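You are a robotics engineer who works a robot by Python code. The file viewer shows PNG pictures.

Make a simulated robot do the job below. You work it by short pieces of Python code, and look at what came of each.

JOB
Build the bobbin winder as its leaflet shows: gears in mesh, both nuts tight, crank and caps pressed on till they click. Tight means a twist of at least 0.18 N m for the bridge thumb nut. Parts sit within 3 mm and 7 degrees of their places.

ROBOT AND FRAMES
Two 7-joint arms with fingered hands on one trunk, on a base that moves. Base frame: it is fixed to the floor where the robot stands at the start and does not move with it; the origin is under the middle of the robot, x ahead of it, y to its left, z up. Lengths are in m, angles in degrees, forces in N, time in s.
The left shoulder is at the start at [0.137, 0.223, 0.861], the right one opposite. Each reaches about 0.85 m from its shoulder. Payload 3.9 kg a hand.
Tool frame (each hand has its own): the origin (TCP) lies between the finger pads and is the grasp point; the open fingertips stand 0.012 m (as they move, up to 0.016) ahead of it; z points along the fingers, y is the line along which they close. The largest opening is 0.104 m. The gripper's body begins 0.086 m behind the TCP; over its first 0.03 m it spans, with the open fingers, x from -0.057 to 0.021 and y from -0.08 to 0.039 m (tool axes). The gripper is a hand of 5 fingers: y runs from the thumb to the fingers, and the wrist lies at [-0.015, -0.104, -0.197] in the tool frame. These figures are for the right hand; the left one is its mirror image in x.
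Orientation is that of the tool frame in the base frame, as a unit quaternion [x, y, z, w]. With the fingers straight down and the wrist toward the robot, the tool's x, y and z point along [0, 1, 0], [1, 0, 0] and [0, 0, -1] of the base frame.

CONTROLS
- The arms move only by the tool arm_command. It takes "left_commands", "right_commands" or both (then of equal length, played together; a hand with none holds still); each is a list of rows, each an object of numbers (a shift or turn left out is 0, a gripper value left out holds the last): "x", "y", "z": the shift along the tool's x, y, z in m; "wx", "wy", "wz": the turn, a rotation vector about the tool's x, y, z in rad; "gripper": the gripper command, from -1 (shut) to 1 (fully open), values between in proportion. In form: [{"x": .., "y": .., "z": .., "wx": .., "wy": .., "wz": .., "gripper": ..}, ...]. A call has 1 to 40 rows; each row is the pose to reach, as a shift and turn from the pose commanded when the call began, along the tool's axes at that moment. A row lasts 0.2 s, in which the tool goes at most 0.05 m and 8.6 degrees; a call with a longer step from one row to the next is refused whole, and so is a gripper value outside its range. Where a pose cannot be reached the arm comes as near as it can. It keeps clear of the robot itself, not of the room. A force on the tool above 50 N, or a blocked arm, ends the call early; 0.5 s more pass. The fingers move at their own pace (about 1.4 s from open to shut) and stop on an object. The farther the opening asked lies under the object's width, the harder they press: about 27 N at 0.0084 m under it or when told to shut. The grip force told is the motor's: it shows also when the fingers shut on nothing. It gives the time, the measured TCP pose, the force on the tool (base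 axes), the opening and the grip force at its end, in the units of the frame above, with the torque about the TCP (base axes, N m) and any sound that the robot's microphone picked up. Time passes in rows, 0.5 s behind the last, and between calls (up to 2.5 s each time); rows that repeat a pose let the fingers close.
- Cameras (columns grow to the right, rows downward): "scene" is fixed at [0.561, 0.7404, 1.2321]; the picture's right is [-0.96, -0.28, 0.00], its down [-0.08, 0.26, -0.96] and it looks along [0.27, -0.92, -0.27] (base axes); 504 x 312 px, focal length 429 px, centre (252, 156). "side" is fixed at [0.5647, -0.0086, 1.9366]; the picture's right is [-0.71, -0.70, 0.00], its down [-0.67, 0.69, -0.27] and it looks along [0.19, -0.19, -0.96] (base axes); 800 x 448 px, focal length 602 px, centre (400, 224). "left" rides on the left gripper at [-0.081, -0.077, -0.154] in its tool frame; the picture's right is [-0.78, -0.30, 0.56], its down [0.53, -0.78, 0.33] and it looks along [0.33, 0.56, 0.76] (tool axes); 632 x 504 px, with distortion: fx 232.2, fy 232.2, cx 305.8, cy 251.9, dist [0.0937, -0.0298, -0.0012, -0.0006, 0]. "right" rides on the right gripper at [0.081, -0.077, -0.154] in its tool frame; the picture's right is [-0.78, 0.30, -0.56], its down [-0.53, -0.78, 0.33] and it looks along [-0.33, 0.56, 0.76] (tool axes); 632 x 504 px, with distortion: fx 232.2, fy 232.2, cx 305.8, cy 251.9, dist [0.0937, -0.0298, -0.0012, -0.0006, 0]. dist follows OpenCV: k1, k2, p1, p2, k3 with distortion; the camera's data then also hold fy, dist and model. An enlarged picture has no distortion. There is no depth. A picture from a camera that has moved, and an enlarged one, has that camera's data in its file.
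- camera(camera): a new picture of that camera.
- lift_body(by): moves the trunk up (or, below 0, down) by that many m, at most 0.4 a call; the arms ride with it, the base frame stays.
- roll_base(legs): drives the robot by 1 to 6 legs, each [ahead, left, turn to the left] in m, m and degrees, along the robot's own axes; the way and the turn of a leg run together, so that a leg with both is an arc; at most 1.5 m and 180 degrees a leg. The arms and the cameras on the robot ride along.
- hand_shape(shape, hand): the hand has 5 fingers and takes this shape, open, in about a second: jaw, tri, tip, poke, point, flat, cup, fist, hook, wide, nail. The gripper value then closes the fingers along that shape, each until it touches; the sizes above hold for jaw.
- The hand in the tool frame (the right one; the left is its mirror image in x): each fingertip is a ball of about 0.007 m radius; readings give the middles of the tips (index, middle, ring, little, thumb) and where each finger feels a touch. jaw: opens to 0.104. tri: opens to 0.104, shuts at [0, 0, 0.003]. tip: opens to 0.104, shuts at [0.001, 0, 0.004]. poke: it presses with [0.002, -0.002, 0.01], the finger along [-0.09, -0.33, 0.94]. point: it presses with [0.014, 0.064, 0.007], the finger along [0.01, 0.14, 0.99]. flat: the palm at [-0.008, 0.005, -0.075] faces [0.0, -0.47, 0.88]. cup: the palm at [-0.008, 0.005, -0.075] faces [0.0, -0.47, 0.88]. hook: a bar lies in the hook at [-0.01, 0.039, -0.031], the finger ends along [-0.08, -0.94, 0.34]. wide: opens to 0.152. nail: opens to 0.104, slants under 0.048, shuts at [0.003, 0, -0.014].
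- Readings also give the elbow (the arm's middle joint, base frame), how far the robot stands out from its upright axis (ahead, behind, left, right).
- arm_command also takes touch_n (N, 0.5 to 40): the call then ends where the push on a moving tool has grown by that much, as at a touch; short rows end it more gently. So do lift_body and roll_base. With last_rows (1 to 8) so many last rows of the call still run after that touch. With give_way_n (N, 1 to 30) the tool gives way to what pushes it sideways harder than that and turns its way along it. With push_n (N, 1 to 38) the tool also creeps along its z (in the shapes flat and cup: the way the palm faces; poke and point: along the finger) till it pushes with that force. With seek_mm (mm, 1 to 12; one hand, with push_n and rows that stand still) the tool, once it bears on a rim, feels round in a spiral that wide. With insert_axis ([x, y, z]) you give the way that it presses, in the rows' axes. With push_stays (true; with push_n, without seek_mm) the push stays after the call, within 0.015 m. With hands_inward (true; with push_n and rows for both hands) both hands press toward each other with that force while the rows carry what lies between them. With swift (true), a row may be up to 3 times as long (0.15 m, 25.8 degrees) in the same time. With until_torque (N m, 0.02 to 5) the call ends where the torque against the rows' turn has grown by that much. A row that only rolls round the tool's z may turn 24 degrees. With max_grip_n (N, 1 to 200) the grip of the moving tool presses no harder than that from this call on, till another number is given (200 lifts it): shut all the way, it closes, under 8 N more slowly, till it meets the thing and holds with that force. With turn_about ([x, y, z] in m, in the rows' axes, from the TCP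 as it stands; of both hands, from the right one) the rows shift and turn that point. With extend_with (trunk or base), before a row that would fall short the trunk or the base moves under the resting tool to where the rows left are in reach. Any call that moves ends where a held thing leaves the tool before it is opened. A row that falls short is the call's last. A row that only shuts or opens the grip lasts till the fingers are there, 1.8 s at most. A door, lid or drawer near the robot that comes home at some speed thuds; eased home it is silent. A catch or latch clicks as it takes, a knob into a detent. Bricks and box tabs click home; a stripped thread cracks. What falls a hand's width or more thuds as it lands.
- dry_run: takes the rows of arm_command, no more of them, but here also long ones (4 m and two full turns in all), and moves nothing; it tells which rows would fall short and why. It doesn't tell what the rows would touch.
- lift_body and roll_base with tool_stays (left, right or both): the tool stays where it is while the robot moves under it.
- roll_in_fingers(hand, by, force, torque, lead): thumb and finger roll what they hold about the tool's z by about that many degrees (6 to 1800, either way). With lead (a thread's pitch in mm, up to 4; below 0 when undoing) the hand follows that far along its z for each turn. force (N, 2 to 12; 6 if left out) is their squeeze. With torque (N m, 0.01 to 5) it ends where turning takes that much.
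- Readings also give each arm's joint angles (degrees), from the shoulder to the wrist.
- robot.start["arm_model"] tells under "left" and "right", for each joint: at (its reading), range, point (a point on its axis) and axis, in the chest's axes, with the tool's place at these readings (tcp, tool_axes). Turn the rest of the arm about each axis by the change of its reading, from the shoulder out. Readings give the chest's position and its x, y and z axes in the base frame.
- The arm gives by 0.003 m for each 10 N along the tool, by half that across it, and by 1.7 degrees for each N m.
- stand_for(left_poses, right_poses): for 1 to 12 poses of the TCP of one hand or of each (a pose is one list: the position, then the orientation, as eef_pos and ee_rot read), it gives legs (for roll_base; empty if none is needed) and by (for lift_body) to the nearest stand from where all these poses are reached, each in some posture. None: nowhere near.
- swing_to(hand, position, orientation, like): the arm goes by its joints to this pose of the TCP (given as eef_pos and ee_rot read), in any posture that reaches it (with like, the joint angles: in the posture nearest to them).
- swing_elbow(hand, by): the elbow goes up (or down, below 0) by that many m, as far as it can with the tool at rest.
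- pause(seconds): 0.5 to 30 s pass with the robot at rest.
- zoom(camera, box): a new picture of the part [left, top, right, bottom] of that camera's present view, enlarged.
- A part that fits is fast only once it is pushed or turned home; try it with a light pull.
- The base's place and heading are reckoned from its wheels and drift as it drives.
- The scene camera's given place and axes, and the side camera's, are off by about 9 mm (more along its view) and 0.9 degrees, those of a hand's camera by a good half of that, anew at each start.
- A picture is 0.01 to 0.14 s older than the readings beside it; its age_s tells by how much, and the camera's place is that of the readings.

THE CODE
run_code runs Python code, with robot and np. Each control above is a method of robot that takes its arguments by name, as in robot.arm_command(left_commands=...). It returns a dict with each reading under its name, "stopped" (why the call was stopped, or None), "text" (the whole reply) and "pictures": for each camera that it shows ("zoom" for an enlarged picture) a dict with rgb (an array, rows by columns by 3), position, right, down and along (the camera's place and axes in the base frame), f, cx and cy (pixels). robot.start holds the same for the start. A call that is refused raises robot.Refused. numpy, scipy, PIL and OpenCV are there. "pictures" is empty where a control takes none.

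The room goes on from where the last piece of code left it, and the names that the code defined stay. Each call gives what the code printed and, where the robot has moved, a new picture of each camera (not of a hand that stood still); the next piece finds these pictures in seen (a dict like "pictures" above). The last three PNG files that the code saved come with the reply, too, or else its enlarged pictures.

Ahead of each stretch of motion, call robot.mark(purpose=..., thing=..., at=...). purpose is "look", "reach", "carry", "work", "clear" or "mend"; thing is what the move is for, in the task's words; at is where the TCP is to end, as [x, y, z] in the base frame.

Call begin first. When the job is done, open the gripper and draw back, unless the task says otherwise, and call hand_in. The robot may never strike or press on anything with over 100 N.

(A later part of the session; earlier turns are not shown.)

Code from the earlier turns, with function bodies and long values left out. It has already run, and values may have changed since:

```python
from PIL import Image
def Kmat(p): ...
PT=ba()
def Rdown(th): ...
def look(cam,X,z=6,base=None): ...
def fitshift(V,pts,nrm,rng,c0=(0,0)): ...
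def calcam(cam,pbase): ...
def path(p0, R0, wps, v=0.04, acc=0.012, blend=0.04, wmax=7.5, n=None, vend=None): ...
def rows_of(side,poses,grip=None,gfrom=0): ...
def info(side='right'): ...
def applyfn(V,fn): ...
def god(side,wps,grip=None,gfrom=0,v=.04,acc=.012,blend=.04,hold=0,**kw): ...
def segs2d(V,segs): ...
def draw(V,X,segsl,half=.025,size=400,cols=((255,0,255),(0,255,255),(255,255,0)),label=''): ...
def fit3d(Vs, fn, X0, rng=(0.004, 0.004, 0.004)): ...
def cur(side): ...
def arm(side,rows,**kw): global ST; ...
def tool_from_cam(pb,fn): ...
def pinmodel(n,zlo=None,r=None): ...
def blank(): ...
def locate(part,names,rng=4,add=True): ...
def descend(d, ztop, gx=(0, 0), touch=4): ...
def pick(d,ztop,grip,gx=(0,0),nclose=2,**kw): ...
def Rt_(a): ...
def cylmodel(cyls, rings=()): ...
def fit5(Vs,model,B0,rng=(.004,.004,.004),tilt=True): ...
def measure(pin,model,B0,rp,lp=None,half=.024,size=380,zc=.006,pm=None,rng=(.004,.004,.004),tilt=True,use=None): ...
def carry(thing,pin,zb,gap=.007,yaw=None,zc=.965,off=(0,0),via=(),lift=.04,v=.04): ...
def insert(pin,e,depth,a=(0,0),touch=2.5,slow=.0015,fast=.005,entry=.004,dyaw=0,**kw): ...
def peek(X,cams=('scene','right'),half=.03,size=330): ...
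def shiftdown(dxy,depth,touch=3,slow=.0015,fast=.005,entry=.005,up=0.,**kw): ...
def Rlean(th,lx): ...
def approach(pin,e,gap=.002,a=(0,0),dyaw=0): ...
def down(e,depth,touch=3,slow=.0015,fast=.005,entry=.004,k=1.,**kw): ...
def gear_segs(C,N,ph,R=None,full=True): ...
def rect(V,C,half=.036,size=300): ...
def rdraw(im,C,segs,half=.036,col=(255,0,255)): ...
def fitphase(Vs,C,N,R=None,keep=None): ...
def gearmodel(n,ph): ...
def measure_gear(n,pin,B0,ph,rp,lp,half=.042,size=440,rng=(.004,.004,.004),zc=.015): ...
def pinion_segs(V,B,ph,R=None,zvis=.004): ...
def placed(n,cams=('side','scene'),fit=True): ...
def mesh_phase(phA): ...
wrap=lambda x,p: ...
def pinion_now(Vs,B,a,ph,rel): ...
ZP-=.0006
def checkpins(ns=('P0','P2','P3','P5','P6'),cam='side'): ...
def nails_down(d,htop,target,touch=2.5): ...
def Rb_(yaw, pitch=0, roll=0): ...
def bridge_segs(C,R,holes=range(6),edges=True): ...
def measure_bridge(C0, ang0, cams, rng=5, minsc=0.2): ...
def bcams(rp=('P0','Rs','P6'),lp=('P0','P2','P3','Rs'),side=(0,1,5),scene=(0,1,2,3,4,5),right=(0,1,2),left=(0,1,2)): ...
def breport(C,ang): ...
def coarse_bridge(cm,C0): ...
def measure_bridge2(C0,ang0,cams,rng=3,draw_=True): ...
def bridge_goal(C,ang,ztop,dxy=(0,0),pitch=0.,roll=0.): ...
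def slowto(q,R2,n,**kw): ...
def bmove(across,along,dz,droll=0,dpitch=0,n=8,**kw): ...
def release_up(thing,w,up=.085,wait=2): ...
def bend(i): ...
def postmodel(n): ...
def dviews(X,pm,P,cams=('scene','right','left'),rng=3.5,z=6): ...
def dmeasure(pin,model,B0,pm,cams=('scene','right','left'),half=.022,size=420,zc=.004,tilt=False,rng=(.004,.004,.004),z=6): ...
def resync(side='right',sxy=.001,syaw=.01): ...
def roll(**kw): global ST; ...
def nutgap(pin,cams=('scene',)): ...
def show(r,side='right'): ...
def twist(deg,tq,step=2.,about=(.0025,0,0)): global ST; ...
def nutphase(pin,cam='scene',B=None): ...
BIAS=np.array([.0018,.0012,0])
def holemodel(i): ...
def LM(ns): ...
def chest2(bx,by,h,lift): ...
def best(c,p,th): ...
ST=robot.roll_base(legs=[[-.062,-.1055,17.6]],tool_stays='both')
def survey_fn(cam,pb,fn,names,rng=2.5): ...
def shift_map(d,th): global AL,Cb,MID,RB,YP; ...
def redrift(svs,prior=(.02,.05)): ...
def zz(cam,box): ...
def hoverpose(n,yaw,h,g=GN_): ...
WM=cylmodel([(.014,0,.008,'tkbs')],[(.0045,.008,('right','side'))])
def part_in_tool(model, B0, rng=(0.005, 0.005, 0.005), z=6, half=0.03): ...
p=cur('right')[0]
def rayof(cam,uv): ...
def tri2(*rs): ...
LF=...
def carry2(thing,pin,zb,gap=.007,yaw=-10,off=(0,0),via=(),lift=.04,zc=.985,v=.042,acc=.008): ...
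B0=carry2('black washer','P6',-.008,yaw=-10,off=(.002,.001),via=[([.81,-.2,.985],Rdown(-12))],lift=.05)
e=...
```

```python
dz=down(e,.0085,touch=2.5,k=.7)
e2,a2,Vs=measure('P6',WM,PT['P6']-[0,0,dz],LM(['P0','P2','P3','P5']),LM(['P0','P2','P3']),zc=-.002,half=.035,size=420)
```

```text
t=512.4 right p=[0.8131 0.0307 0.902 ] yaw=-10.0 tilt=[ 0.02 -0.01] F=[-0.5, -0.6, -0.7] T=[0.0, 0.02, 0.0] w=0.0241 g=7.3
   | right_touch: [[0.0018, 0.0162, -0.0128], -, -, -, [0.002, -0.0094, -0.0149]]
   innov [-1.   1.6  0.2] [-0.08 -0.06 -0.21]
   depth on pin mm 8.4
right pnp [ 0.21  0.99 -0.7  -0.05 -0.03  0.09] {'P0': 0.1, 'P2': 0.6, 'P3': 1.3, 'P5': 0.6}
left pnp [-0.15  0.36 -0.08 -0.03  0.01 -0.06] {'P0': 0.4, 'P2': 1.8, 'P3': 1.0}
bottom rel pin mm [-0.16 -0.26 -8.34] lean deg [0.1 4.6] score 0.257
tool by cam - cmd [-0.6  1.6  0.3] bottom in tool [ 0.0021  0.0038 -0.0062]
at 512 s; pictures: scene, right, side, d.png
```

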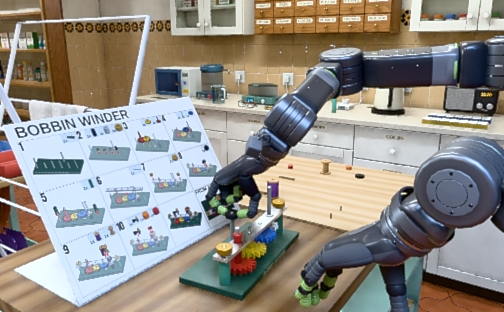

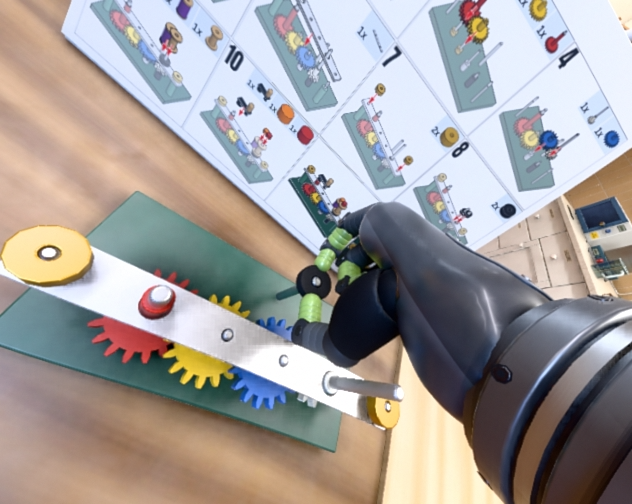

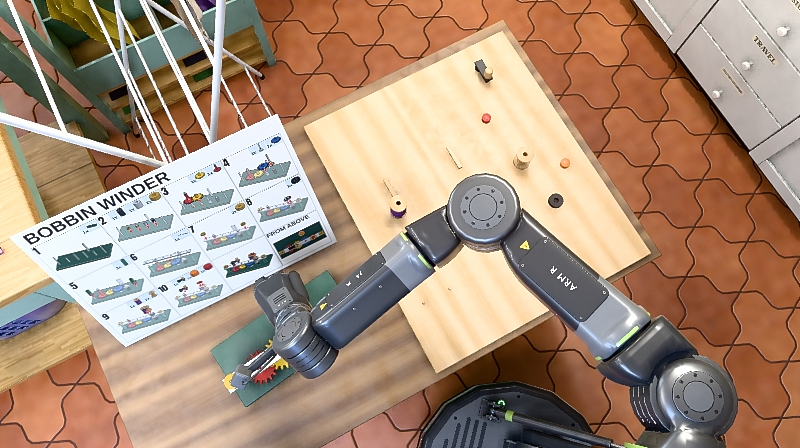

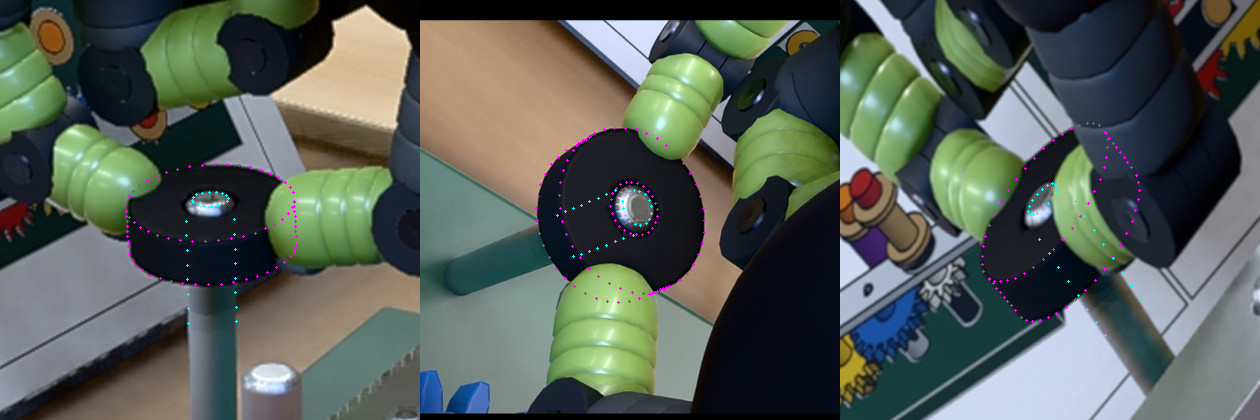

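```python
def leave_and_reach(thing,w,nxt,wps,at,wait=2,up=.988,grip=None,v=.045):
    # opens, draws straight up, and goes on in the same flow
    p,R=cur('right'); robot.mark(purpose='clear',thing=thing,at=[float(p[0]),float(p[1]),float(up)])
    h=up-p[2]; zs=[0]*wait+[z for z in (.005,.017,.037,.062,.09,.12) if z<h-.006]+[h]
    arm('right',rows_of('right',[(p+[0,0,z],R) for z in zs],w))
    if ST['stopped']: return
    robot.mark(purpose='reach',thing=nxt,at=[float(v_) for v_ in at])
    god('right',wps,grip=w if grip is None else grip,v=v,blend=.05); info()
T=hoverpose('washB',-25,.012)
leave_and_reach('black washer',.039,'second black washer',[([.77,-.10,.988],Rdown(-14)),(T+[.005,.02,.05],Rdown(-25)),(T,None)],T-[0,0,.027])
d,pt,Rt,sv=locate('washB',['washB','rcap','ocap','bob','spool'])
b,im=part_in_tool(WM,PT['washB']-[0,0,.008])
Vs_=look('scene',PT['washB']); pc,Rc=cur('right'); tips=[pc+Rc@np.array(t) for t in (ST['right_fingertips'][0],ST['right_fingertips'][4])]
im2=draw(Vs_,PT['washB']+[0,0,.015],[WM(Vs_,PT['washB']-[0,0,.008]),[np.array(tips)]],half=.05,size=420)
Bs=np.r_[PT['P6'][:2],ZP]; V3=look('side',Bs); im3=draw(V3,Bs,[WM(V3,Bs)],half=.035,size=420)
Image.fromarray(np.hstack([im,im2,im3])).save('d.png')
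```

```text
t=515.1 right p=[0.8132 0.0312 0.9883] yaw=-10.1 tilt=[ 0.02 -0.02] F=[0.5, 0.1, 0.5] T=[-0.03, -0.04, -0.02] w=0.0379 g=0.0
   innov [-0.2  2.3  1.2] [-0.08 -0.05 -0.2 ]
t=519.5 right p=[ 0.6085 -0.4738  0.8677] yaw=-25.0 tilt=[-0.02 -0.03] F=[0.2, 0.3, 0.0] T=[0.0, 0.01, -0.01] w=0.0379 g=0.0
   innov [0.2 2.2 1.4] [-0.1  -0.06 -0.07]
tips [[0.0009, 0.0262, -0.0132], [-0.0085, -0.0042, -0.0466], [-0.026, -0.0071, -0.0562], [-0.0365, -0.0077, -0.062], [0.0003, -0.0267, -0.0147]] 
q [90.0, 133.8, -115.9, 132.5, 33.2, -53.1, 74.9] elbow [0.2554, -0.5673, 1.182] chest [0.1818, -0.0724, 1.182]
pnp [ 0.61  0.28 -0.45  0.22  0.1   0.07] {'washB': 0.0, 'rcap': 0.5, 'bob': 0.6}
tool by cam [ 0.6104 -0.4736  0.8681] [ 0.21 -0.29] minus cmd mm [1.9 0.2 0.4] | part in tool [ 0.0025 -0.0007  0.0129]
-8 0.204 [ 0.0057 -0.005   0.0133]
-7 0.211 [ 0.0054 -0.0045  0.0141]
-6 0.218 [ 0.005  -0.0041  0.0149]
-5 0.226 [ 0.0046 -0.0036  0.0158]
-4 0.233 [ 0.0043 -0.0032  0.0166]
-3 0.241 [ 0.0039 -0.0027  0.0175]
-2 0.257 [ 0.0035 -0.0021  0.0183]
-1 0.291 [ 0.0031 -0.0015  0.0192]
0 0.326 [ 0.0028 -0.0011  0.02  ]
1 0.35 [ 0.0024 -0.0008  0.0209]
2 0.361 [ 0.002  -0.0003  0.0217]
3 0.356 [0.0017 0.     0.0225]
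4 0.337 [0.0013 0.0005 0.0234]
5 0.308 [0.0009 0.001  0.0242]
6 0.29 [0.0005 0.0015 0.0251]
7 0.274 [0.0003 0.0019 0.0259]
8 0.259 [-0.0001  0.0023  0.0268]
at 520 s; pictures: scene, right, side, d.png
```

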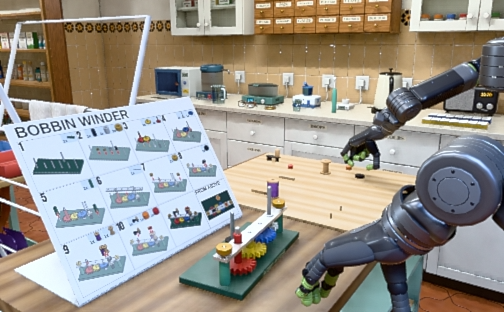

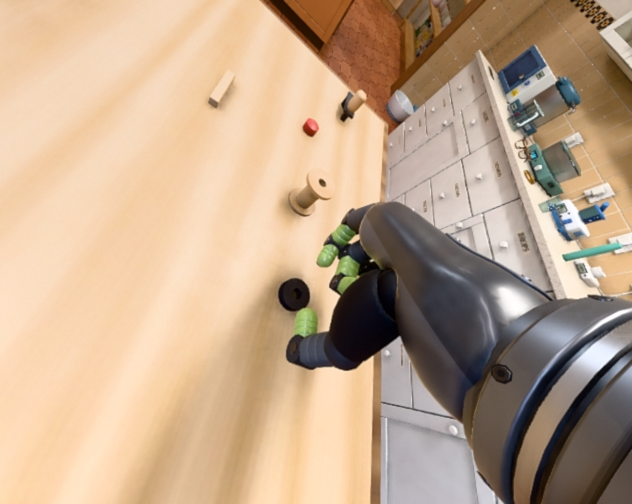

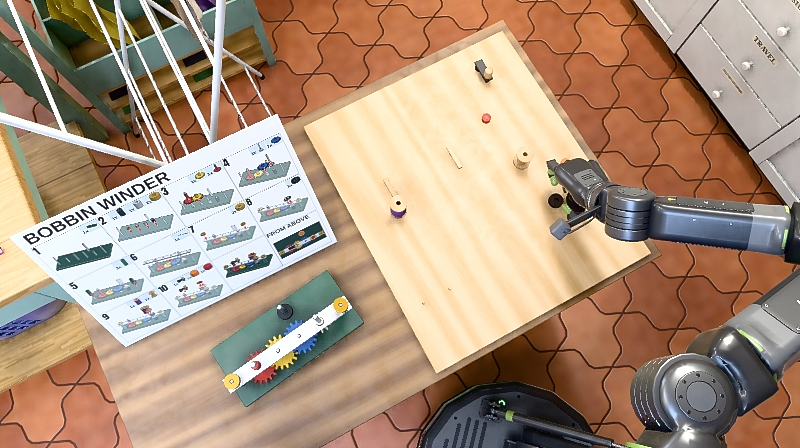

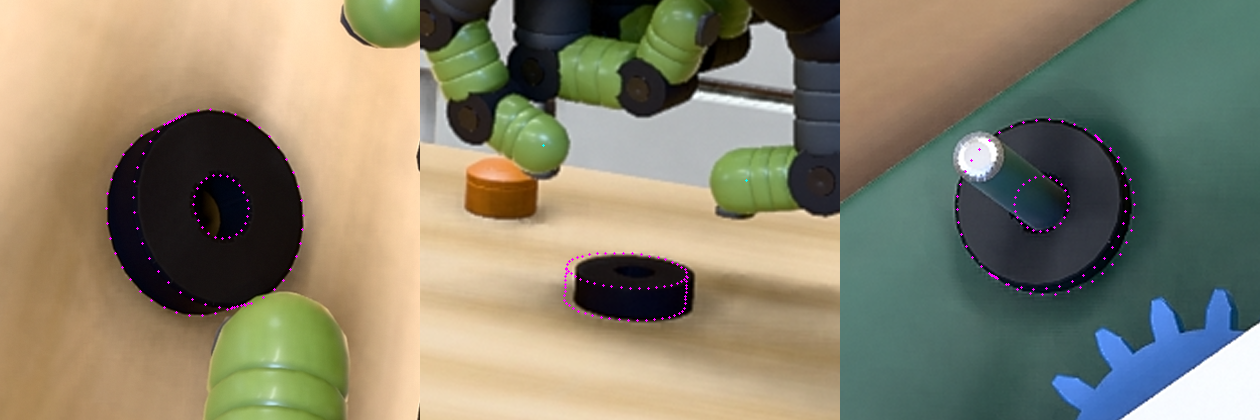

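```python
nails_down(np.array([.0020,-.0002,.0130]),.008,(.0015,-.0003),touch=2)
if ST['stopped']:
    arm('right',[dict(gripper=-1)]*4,max_grip_n=7,push_n=1.5); info()
peek(PT['washB']+[0,0,.005],('scene','right'),half=.04,size=420)
```

```text
t=521.6 right p=[ 0.6088 -0.4734  0.8419] yaw=-25.0 tilt=[-0.01 -0.04] F=[-0.3, -0.2, 2.0] T=[-0.06, -0.03, 0.03] w=0.0378 g=0.1
   | right_touch: [[0.0053, 0.0239, -0.0061], -, -, -, -]
   | stopped in row 8 (right hand): the force on the tool changed by as much as was asked
   innov [-0.   0.2 -0. ] [-0.16 -0.14  0.13]
t=523.6 right p=[ 0.6088 -0.4734  0.8414] yaw=-25.0 tilt=[ 0.   -0.05] F=[-1.0, -0.3, 2.6] T=[0.02, -0.02, -0.01] w=0.0215 g=7.3
   | right_mean force: [-0.74, -0.19, 1.23]
   | right_touch: [[0.0008, 0.0127, -0.0093], -, -, -, [0.0043, -0.0132, -0.0142]]
   innov [-0.   0.1 -0.5] [-0.15 -0.13 -0.03]
tips [[0.0032, 0.0167, -0.0135], [-0.0098, -0.004, -0.056], [-0.0252, -0.0059, -0.0632], [-0.0358, -0.008, -0.0685], [0.0032, -0.019, -0.0146]] 
q [93.8, 132.7, -122.9, 130.1, 27.7, -52.0, 77.1] elbow [0.2624, -0.5678, 1.1636] chest [0.1815, -0.0722, 1.1817]
at 524 s; pictures: scene, right, side, d.png
```

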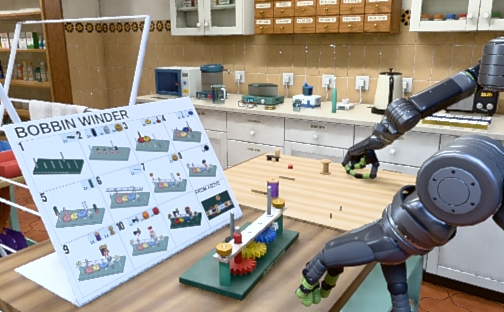

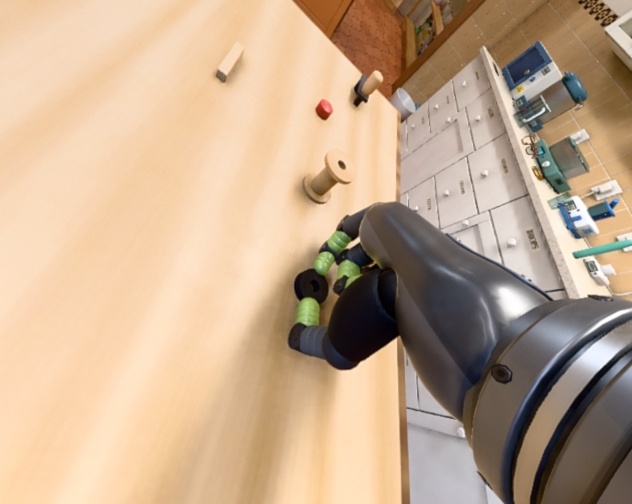

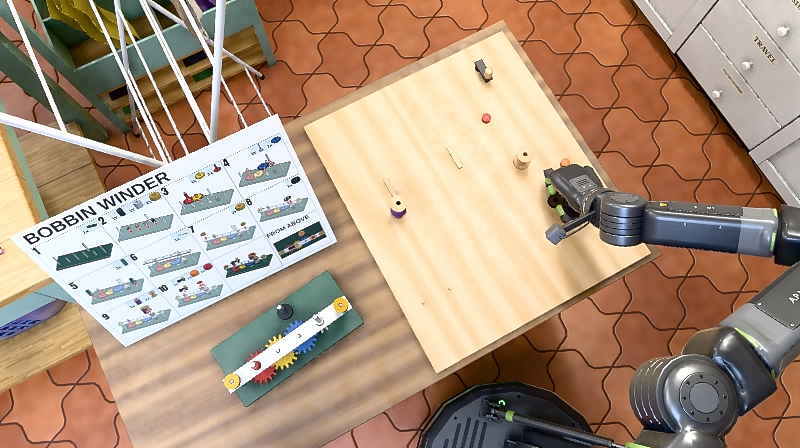

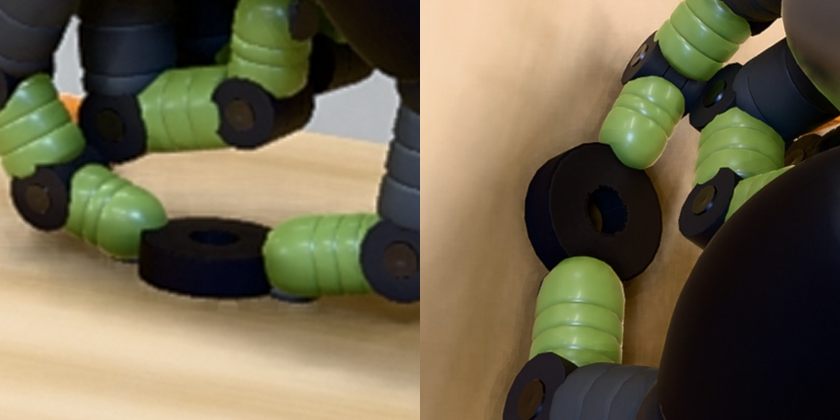

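```python
resync()
T=PT['W']+[0,0,0]; robot.mark(purpose='carry',thing='second black washer',at=[float(v) for v in T])
arm('right',[dict(z=-z,gripper=-1) for z in (.002,.006,.013,.021,.028)],max_grip_n=6); info()
pc,Rc=cur('right'); B=pc+BIAS+Rc@np.array([.002,-.001,-.005])
Vs=[look('scene',B),look('right',B),look('side',B)]
Bf,a,sc=fit5(Vs[1:2],WM,B,(.004,.004,.0),True); print(Rc.T@(Bf-pc),np.degrees(a),sc)
Image.fromarray(np.hstack([draw(V,B+[0,0,.005],[WM(V,Bf,a)] if V.cam=='right' else [],half=.03,size=420) for V in Vs])).save('d.png')
```

```text
t=525.1 right p=[ 0.6084 -0.4738  0.869 ] yaw=-25.1 tilt=[ 0.01 -0.07] F=[-0.4, 0.6, 0.6] T=[-0.01, 0.02, 0.0] w=0.0212 g=5.8
   | right_touch: [[0.0009, 0.0135, -0.0111], -, -, -, [0.0038, -0.0141, -0.0138]]
   innov [-1.3 -1.6 -0.9] [-0.1   0.05 -0.01]
tips [[0.0032, 0.0167, -0.0135], [-0.0094, -0.0028, -0.0593], [-0.0247, -0.0046, -0.0656], [-0.0369, -0.0045, -0.0709], [0.0032, -0.019, -0.0146]] 
q [90.0, 134.3, -115.8, 132.6, 33.5, -53.1, 74.4] elbow [0.2553, -0.5657, 1.1794] chest [0.1819, -0.0723, 1.1817]
[ 0.0029  0.002  -0.0046] [ 0.6895 -0.847 ] 0.34786414468482363
at 525 s; pictures: scene, right, side, d.png
```

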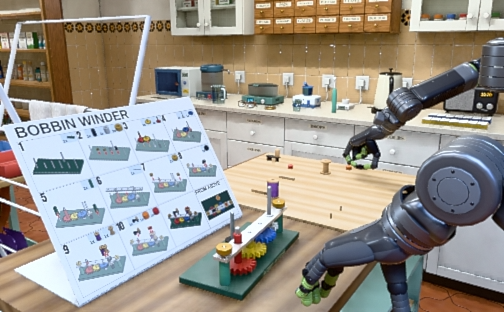

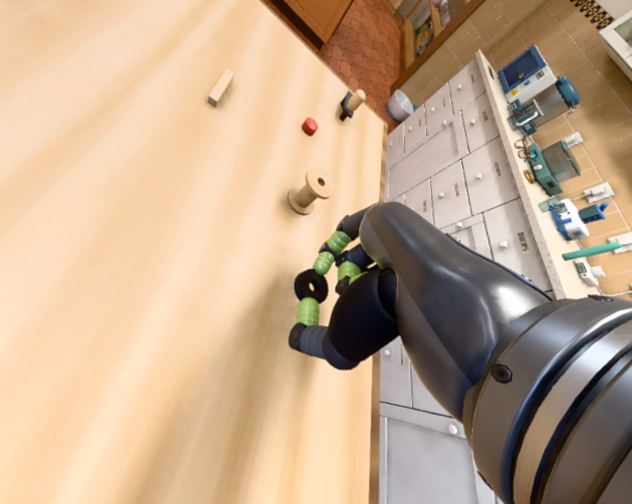

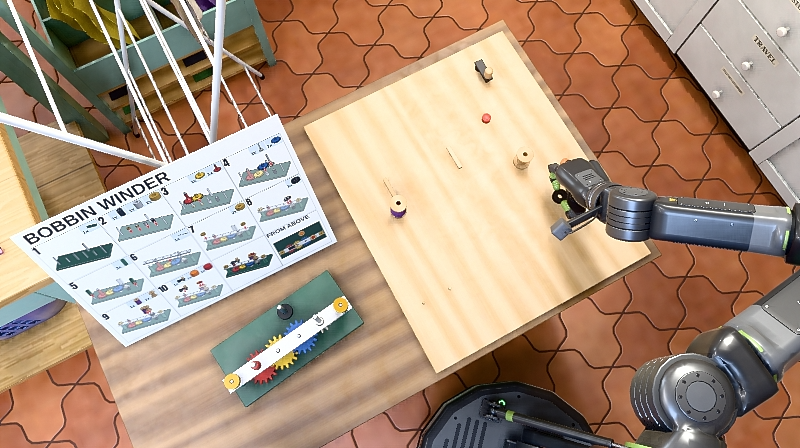

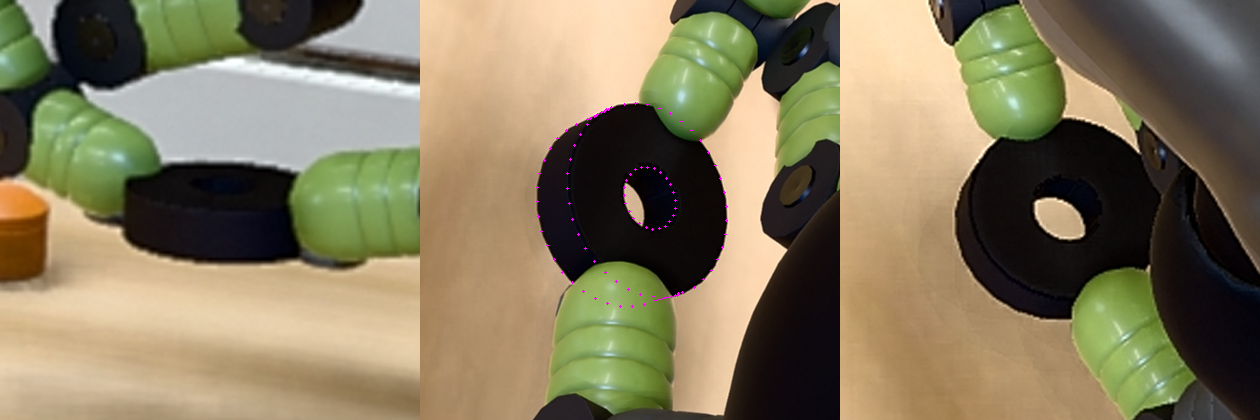

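```python
B0=carry2('second black washer','W',-.0052,yaw=0,off=(.002,0),via=[([.70,-.15,.992],Rdown(-6))],lift=.035,zc=.992,acc=.01)
if not ST['stopped']:
    e,a,Vs=measure('W',WM,B0,LM(['P0','P2','P3','P6']),None,zc=.006,half=.028,size=420,rng=(.006,.006,.004))
    e_,a_,Vs_=dmeasure('W',WM,PT['W']+e,pinmodel('W',PT['W'][2]-.03),cams=('scene','right'),half=.028,tilt=True)
```

```text
t=530.0 right p=[ 0.7517 -0.0013  0.965 ] yaw=-0.0 tilt=[0.01 0.02] F=[-0.5, 0.1, 0.7] T=[-0.03, -0.02, 0.03] w=0.0205 g=5.9
   | right_touch: [[0.0005, 0.0141, -0.0107], -, -, -, [0.0033, -0.014, -0.0142]]
   innov [0.7 1.1 1.3] [ 0.08 -0.08 -0.08]
q [93.6, 45.0, -95.0, 109.8, 52.7, -88.7, 95.4] elbow [0.647, -0.3177, 1.1832] tips [0.0032, 0.0167, -0.0135] [0.0027, -0.0186, -0.0149]
right pnp [-0.38  0.99 -0.9  -0.02  0.02 -0.05] {'P0': 0.1, 'P2': 0.6, 'P3': 0.9, 'P6': 1.5}
bottom rel pin mm [-0.54  1.79  8.22] lean deg [ 1.4 -1.4] score 0.295
tool by cam - cmd [0.8 2.2 0.6] bottom in tool [ 0.0026  0.0001 -0.0052]
scene shift [-0.03 -0.22] 0.24; right shift [1.6  1.71] 0.12; 
bottom rel pin mm [1.24 4.15 8.43] lean deg [ 2.7 -1.7] score 0.251
at 530 s; pictures: scene, right, side, d.png
```

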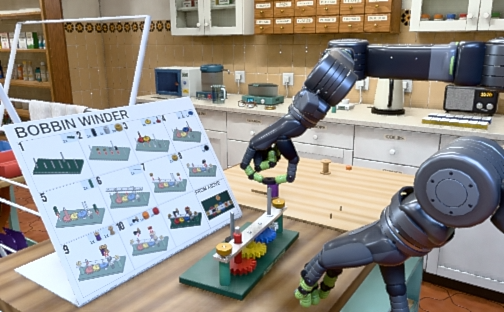

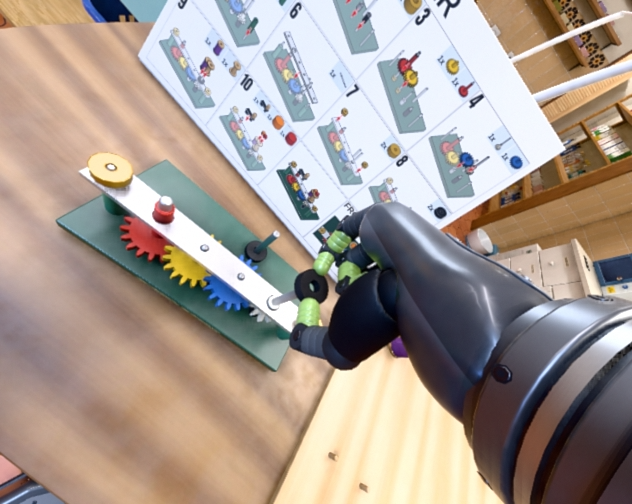

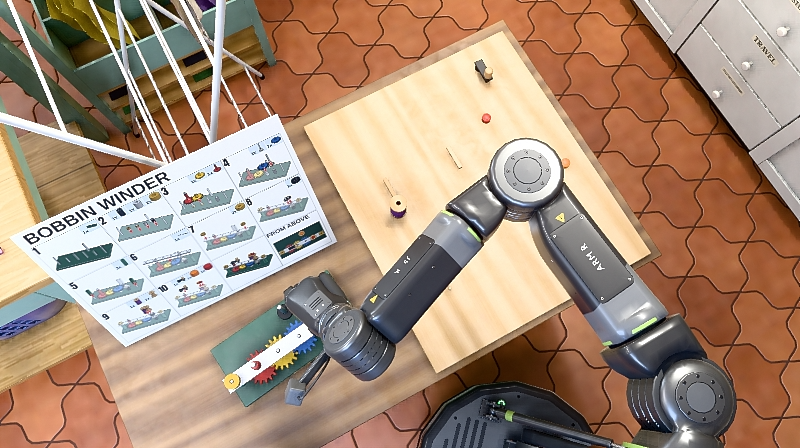

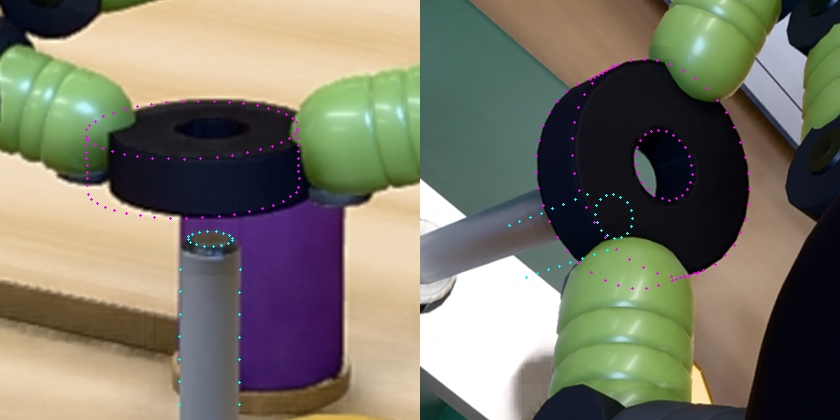

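```python
B0=approach('W',e*[.8,.8,1],gap=.003)
e,a,Vs=measure('W',WM,B0,LM(['P0','P2','P3','P6']),None,zc=.004,half=.028,size=420)
if np.linalg.norm(e[:2])<.0016:
    dz=down(e,.024,touch=2.5,k=.6)
    e2,a2,Vs=measure('W',WM,PT['W']-[0,0,dz],LM(['P0','P2','P3','P6']),None,zc=-.008,half=.035,size=420)
```

```text
t=530.9 right p=[ 0.7522 -0.0027  0.9593] yaw=-0.0 tilt=[0.01 0.  ] F=[-0.1, -0.2, 0.2] T=[0.0, -0.01, -0.03] w=0.0205 g=5.3
   | right_touch: [[0.0007, 0.0123, -0.0115], -, -, -, [0.0025, -0.0142, -0.0136]]
   innov [ 0.3  0.  -1.7] [ 0.06 -0.07 -0.05]
right pnp [-0.35  0.81 -1.98 -0.06  0.11 -0.07] {'P0': 0.3, 'P2': 0.9, 'P3': 0.2, 'P6': 1.8}
bottom rel pin mm [-0.49  0.05  2.59] lean deg [ 1.3 -1.4] score 0.298
tool by cam - cmd [0.3 1.9 0.8] bottom in tool [ 0.0026  0.0001 -0.0051]
t=533.3 right p=[ 0.7522 -0.0027  0.9329] yaw=-0.0 tilt=[0.02 0.02] F=[0.5, -0.6, 0.1] T=[-0.01, -0.02, 0.0] w=0.0205 g=6.0
   | right_touch: [[0.0013, 0.0128, -0.0109], -, -, -, [0.0027, -0.0139, -0.0144]]
   innov [-1.1  0.2  0.8] [ 0.08 -0.07 -0.03]
   depth on pin mm 23.8
right pnp [-0.33  0.55 -0.52 -0.06 -0.1  -0.04] {'P0': 0.6, 'P2': 2.2, 'P3': 0.2, 'P6': 2.6}
bottom rel pin mm [ -0.37  -1.21 -23.88] lean deg [ 2.  -1.9] score 0.269
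tool by cam - cmd [0.6 0.5 0.5] bottom in tool [ 0.0027 -0.0001 -0.0053]
at 533 s; pictures: scene, right, side, d.png
```

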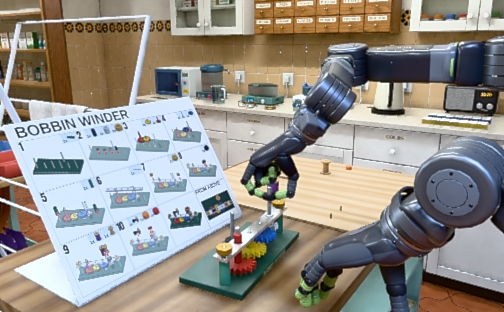

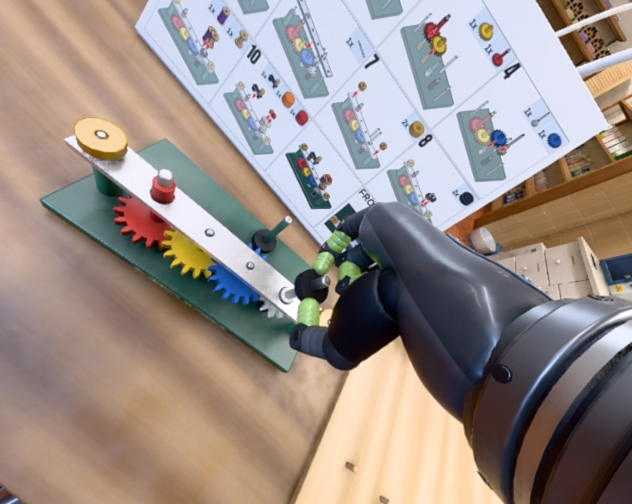

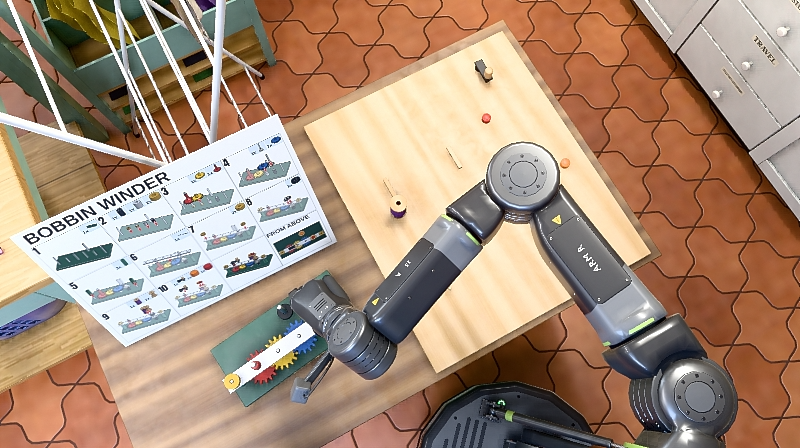

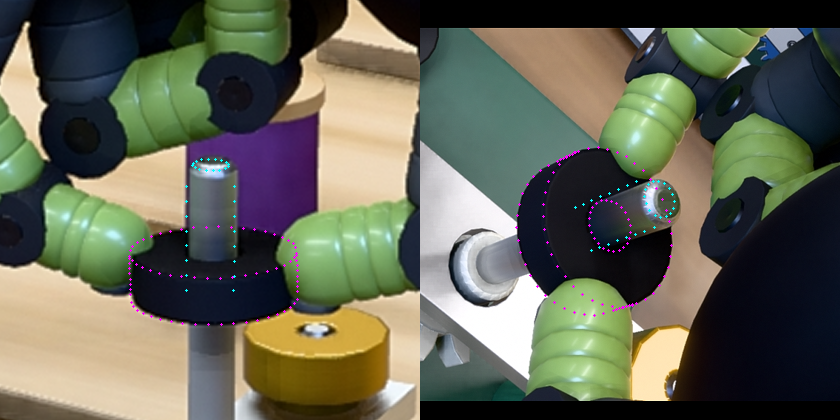

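```python
T=hoverpose('spool',-10,.003)
leave_and_reach('second black washer',.037,'purple spool',[([.775,-.10,.975],Rdown(-4)),(T+[0,.01,.04],Rdown(-10)),(T,None)],T-[0,0,.02],up=.975,grip=.044)
d,pt,Rt,sv=locate('spool',['spool','P5','P6','P3','P2','washA'][:4])
SM=cylmodel([(.016,.042,.046,'tkb'),(.015,.004,.042,'s'),(.016,0,.004,'b')],[(.0045,.046,('right','side'))])
def part_in_tool(model,B0,zc=.005,z=6,half=.03,span=.006):
    pb=robot.camera(camera='right')['pictures']['right']; V=look('right',B0+[0,0,zc],z,pb); fn=np.zeros(6); applyfn(V,fn); pt,Rt=tool_from_cam(pb,fn)
    u=(B0-V.o); u/=np.linalg.norm(u); out=[]
    for t in np.arange(-span,span+1e-4,.001):
        B=B0+u*t; pts,nr=segs2d(V,model(V,B)); s,sc=fitshift(V,pts,nr,min(45,5/V.mm(B))); uv=V.proj(B)+s; out.append((sc,t,V.onz(*uv,B[2])))
    sc,t,B=max(out,key=lambda o:o[0]); print('bottom in tool',(Rt.T@(B-pt)).round(4),'depth step',round(t*1000),'score',round(float(sc),3))
    return Rt.T@(B-pt),draw(V,B+[0,0,zc],[model(V,B)],half=half,size=420)
def hovercheck(n,model,h,zc,z=5,half=.035):
    B=PT[n]-[0,0,h]; b,im=part_in_tool(model,B,zc,z,half)
    V=look('scene',PT[n]); pc,Rc=cur('right'); tips=[pc+Rc@np.array(t) for t in (ST['right_fingertips'][0],ST['right_fingertips'][4])]
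    return b,[im,draw(V,PT[n]+[0,0,.0],[model(V,B),[np.array(tips)]],half=.055,size=420)]
b,ims=hovercheck('spool',SM,.046,.03)
Bs=np.r_[PT['W'][:2],.9055]; V3=look('scene',Bs); Bw,sc=fit3d([V3,look('side',Bs)],WM,Bs,(.001,.001,.003)); print('washer on spindle bottom',Bw,sc)
Image.fromarray(np.hstack(ims+[draw(V3,Bs,[WM(V3,Bw)],half=.03,size=420)])).save('d.png')
```

```text
t=535.7 right p=[ 0.7524 -0.003   0.9753] yaw=-0.0 tilt=[0.02 0.04] F=[-0.5, 0.4, -0.1] T=[0.0, -0.01, -0.03] w=0.0368 g=0.0
   innov [ 0.8 -1.3  1.3] [ 0.23 -0.06  0.02]
t=538.7 right p=[ 0.809  -0.2502  0.896 ] yaw=-10.0 tilt=[-0.01  0.02] F=[0.2, 0.1, 0.0] T=[0.0, -0.02, 0.0] w=0.0435 g=0.0
   innov [-0.8  1.7 -0.7] [ 0.16 -0.01 -0.14]
tips [[0.0005, 0.0291, -0.0136], [-0.0088, -0.0038, -0.047], [-0.0247, -0.0075, -0.0561], [-0.0361, -0.0078, -0.062], [0.0011, -0.0304, -0.0133]] 
q [84.0, 80.5, -98.2, 111.4, 44.6, -67.0, 83.6] elbow [0.5385, -0.4901, 1.17] chest [0.1833, -0.0707, 1.1828]
pnp [ 0.29  0.21 -0.03 -0.03  0.04 -0.01] {'spool': 0.1}
tool by cam [ 0.8107 -0.2498  0.8949] [0.12 0.14] minus cmd mm [ 1.8  0.4 -1.1] | part in tool [ 0.0026 -0.0005  0.0018]
bottom in tool [ 0.0021 -0.0001  0.0485] depth step 1 score 0.284
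washer on spindle bottom [0.7528 0.0017 0.907 ] 0.38938775802302794
at 539 s; pictures: scene, right, side, d.png
```

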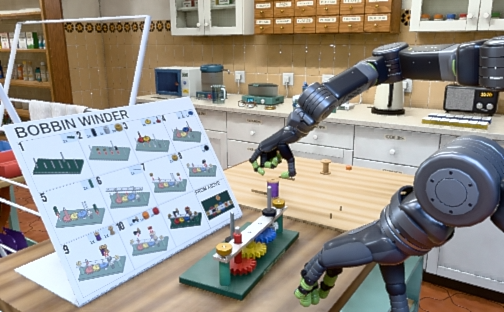

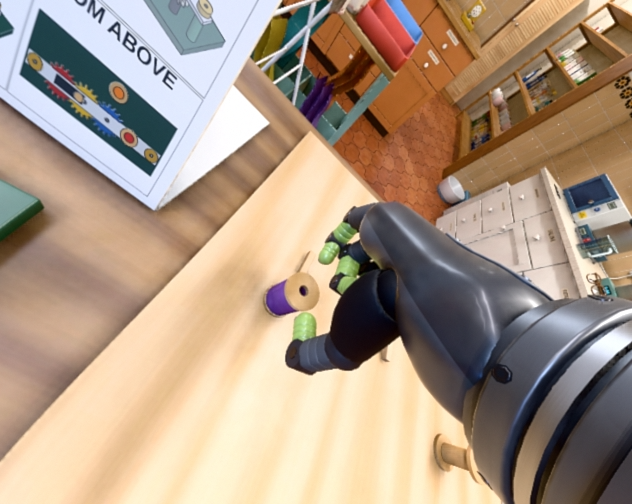

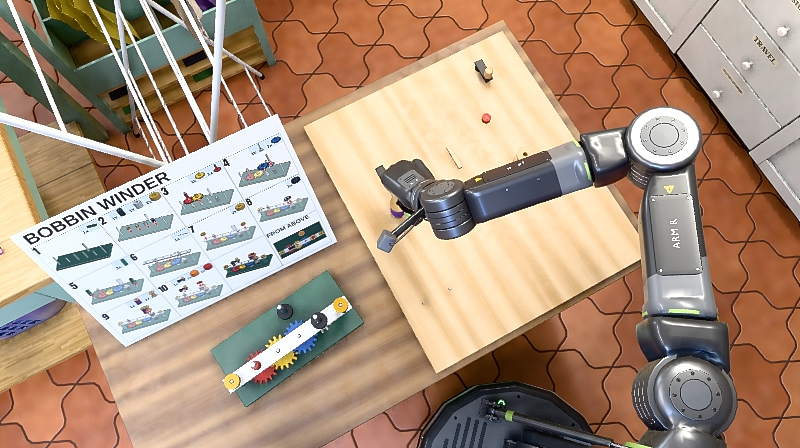

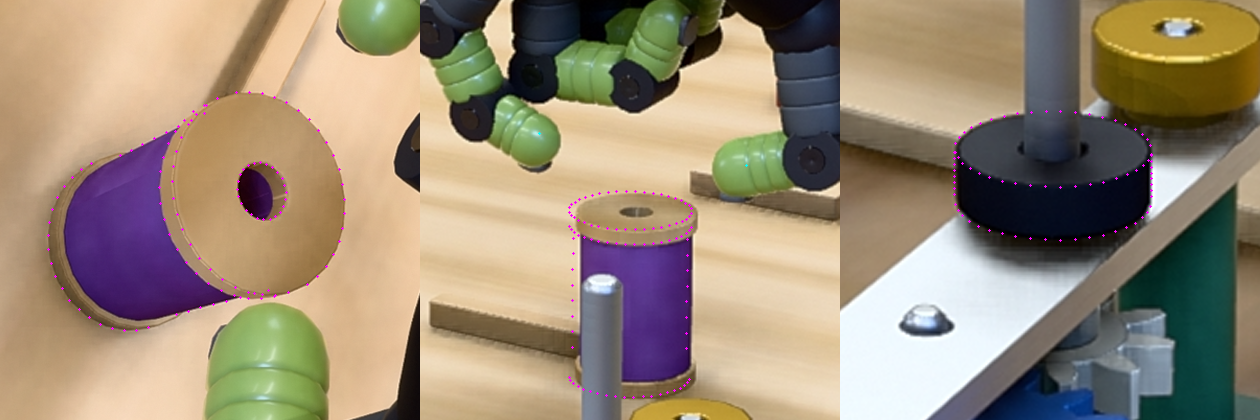

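```python
pick(np.array([.0023,-.0003,.0021]),-.0180,6,gx=(.0028,-.0008),nclose=3)
peek(PT['spool']-[0,0,.015],('scene','right'),half=.045,size=420)
```

```text
t=541.6 right p=[ 0.8093 -0.2494  0.8759] yaw=-10.0 tilt=[-0.    0.03] F=[-0.4, -0.1, 1.3] T=[0.01, -0.01, -0.03] w=0.0247 g=6.6
   | right_mean force: [-0.15, -0.18, 0.05]
   | right_touch: [[0.003, 0.0137, -0.0149], -, -, -, [0.0002, -0.0163, -0.0155]]
   innov [1.5 1.8 0.1] [ 0.14 -0.02 -0.14]
tips [[0.0033, 0.0181, -0.0138], [-0.008, -0.0049, -0.0537], [-0.0246, -0.0067, -0.0612], [-0.036, -0.0072, -0.0662], [0.0024, -0.0225, -0.0154]]
at 542 s; pictures: scene, right, side, d.png
```

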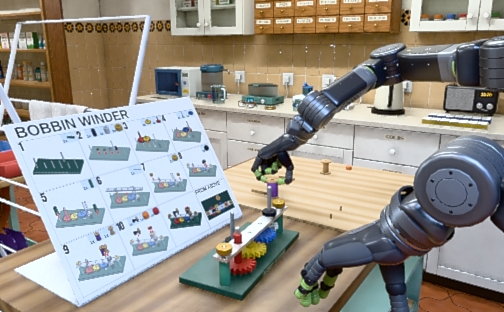

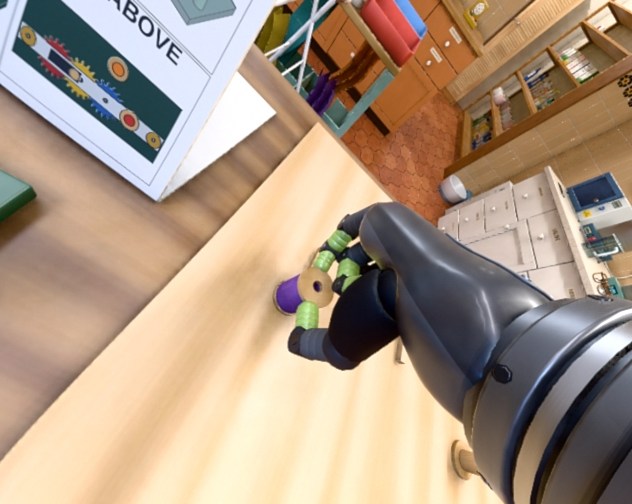

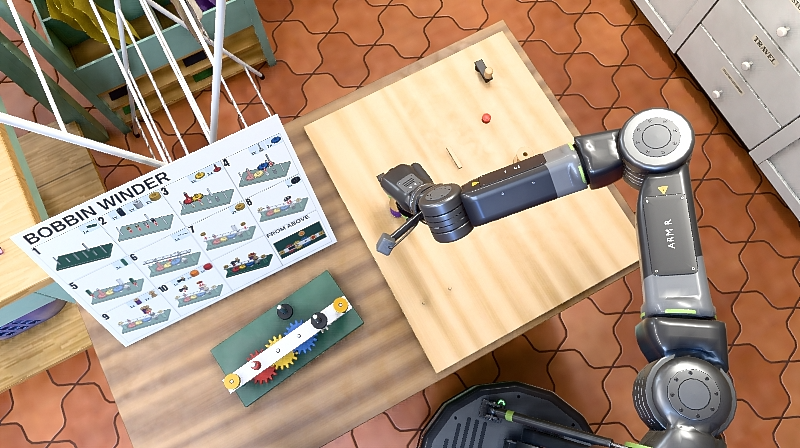

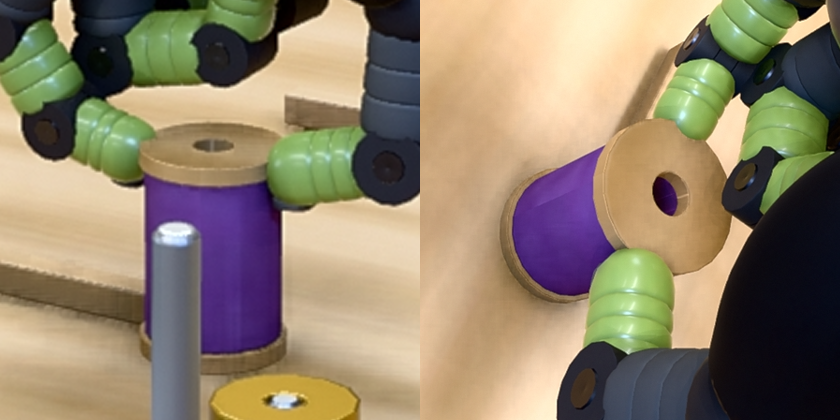

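```python
B0=carry2('purple spool','P6',.028,yaw=-10,off=(.002,-.0015),via=[([.811,-.17,.985],None)],lift=.06,zc=.985)
if not ST['stopped']:
    e,a,Vs=measure('P6',SM,B0,LM(['P0','P2','P3','P5']),LM(['P0','P2','P3']),zc=.02,half=.042,size=420,rng=(.006,.006,.004))
```

```text
t=545.6 right p=[0.8163 0.0305 0.952 ] yaw=-10.0 tilt=[0.   0.01] F=[0.3, 0.8, -0.3] T=[-0.01, 0.0, -0.01] w=0.0241 g=5.8
   | right_touch: [[0.003, 0.0139, -0.0127], -, -, -, [0.0013, -0.0164, -0.0144]]
   innov [ 0.4 -0.3 -0. ] [ 0.16 -0.01 -0.14]
q [91.3, 35.4, -94.6, 89.6, 52.3, -87.7, 95.7] elbow [0.6533, -0.2639, 1.177] tips [0.0036, 0.0195, -0.0139] [0.0003, -0.0211, -0.0148]
right pnp [ 0.5   0.56 -1.56 -0.05 -0.04  0.12] {'P0': 0.5, 'P2': 1.6, 'P3': 0.9, 'P5': 0.3}
left pnp [-0.33 -0.38  0.18  0.04 -0.06 -0.02] {'P0': 0.3, 'P2': 1.0, 'P3': 0.6}
bottom rel pin mm [-0.11 -1.4   4.81] lean deg [-0.2 -0.3] score 0.238
tool by cam - cmd [-0.2  1.   0.4] bottom in tool [0.001  0.0003 0.0307]
at 546 s; pictures: scene, right, side, d.png
```

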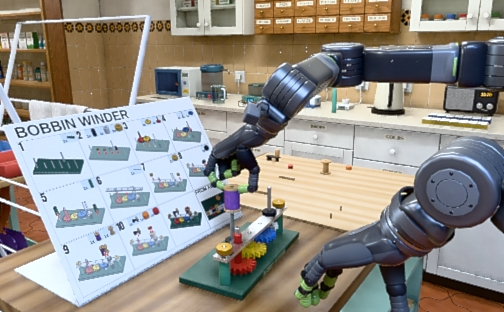

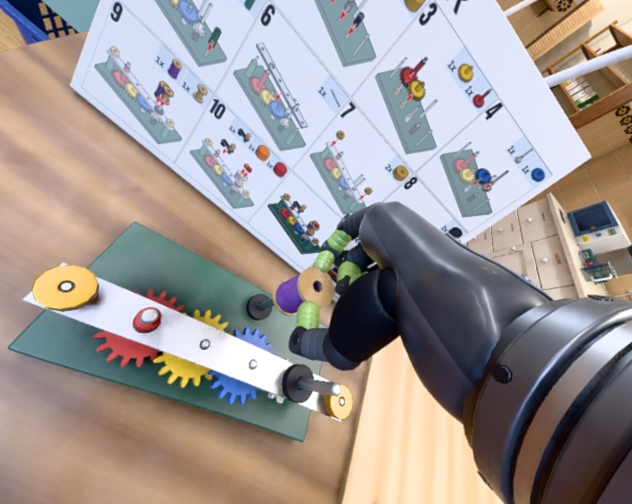

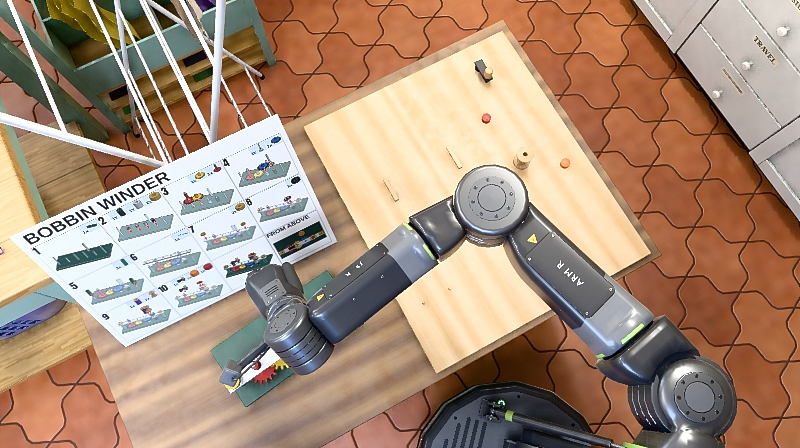

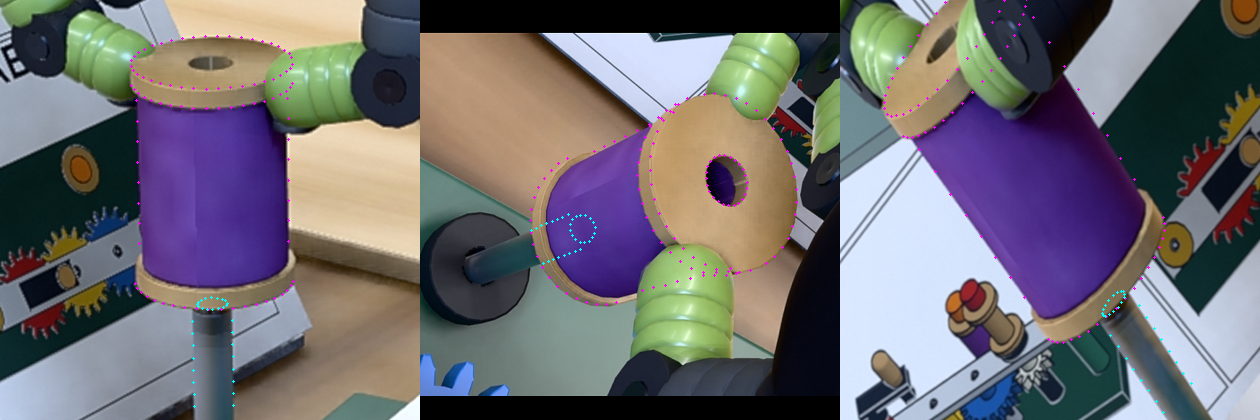

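```python
dz=down(e,.0445,touch=2.5,k=.9,fast=.007)
e2,a2,Vs=measure('P6',SM,PT['P6']-[0,0,dz],LM(['P0','P2','P3','P5']),LM(['P0','P2','P3']),zc=-.015,half=.042,size=420)
```

```text
t=547.5 right p=[0.8164 0.0317 0.946 ] yaw=-10.0 tilt=[0.   0.02] F=[0.2, -0.4, 1.0] T=[0.01, -0.02, -0.03] w=0.0249 g=6.1
   | right_touch: [[0.0035, 0.0141, -0.0141], -, -, -, [0.0004, -0.0154, -0.0149]]
   | stopped in row 7 (right hand): the force on the tool changed by as much as was asked
   innov [-0.4 -0.   0. ] [ 0.15 -0.01 -0.12]
   depth on pin mm 1.1
right pnp [ 0.34  1.37 -0.65 -0.05 -0.06  0.14] {'P0': 0.5, 'P2': 3.3, 'P3': 0.6, 'P5': 0.5}
left pnp [-0.38 -0.61  0.35  0.05 -0.07 -0.03] {'P0': 0.3, 'P2': 1.1, 'P3': 0.6}
bottom rel pin mm [-1.36 -1.94  0.66] lean deg [1.  1.2] score 0.178
tool by cam - cmd [-0.5  0.6  0.9] bottom in tool [-0.0005 -0.0003  0.0293]
at 548 s; pictures: scene, right, side, d.png
```

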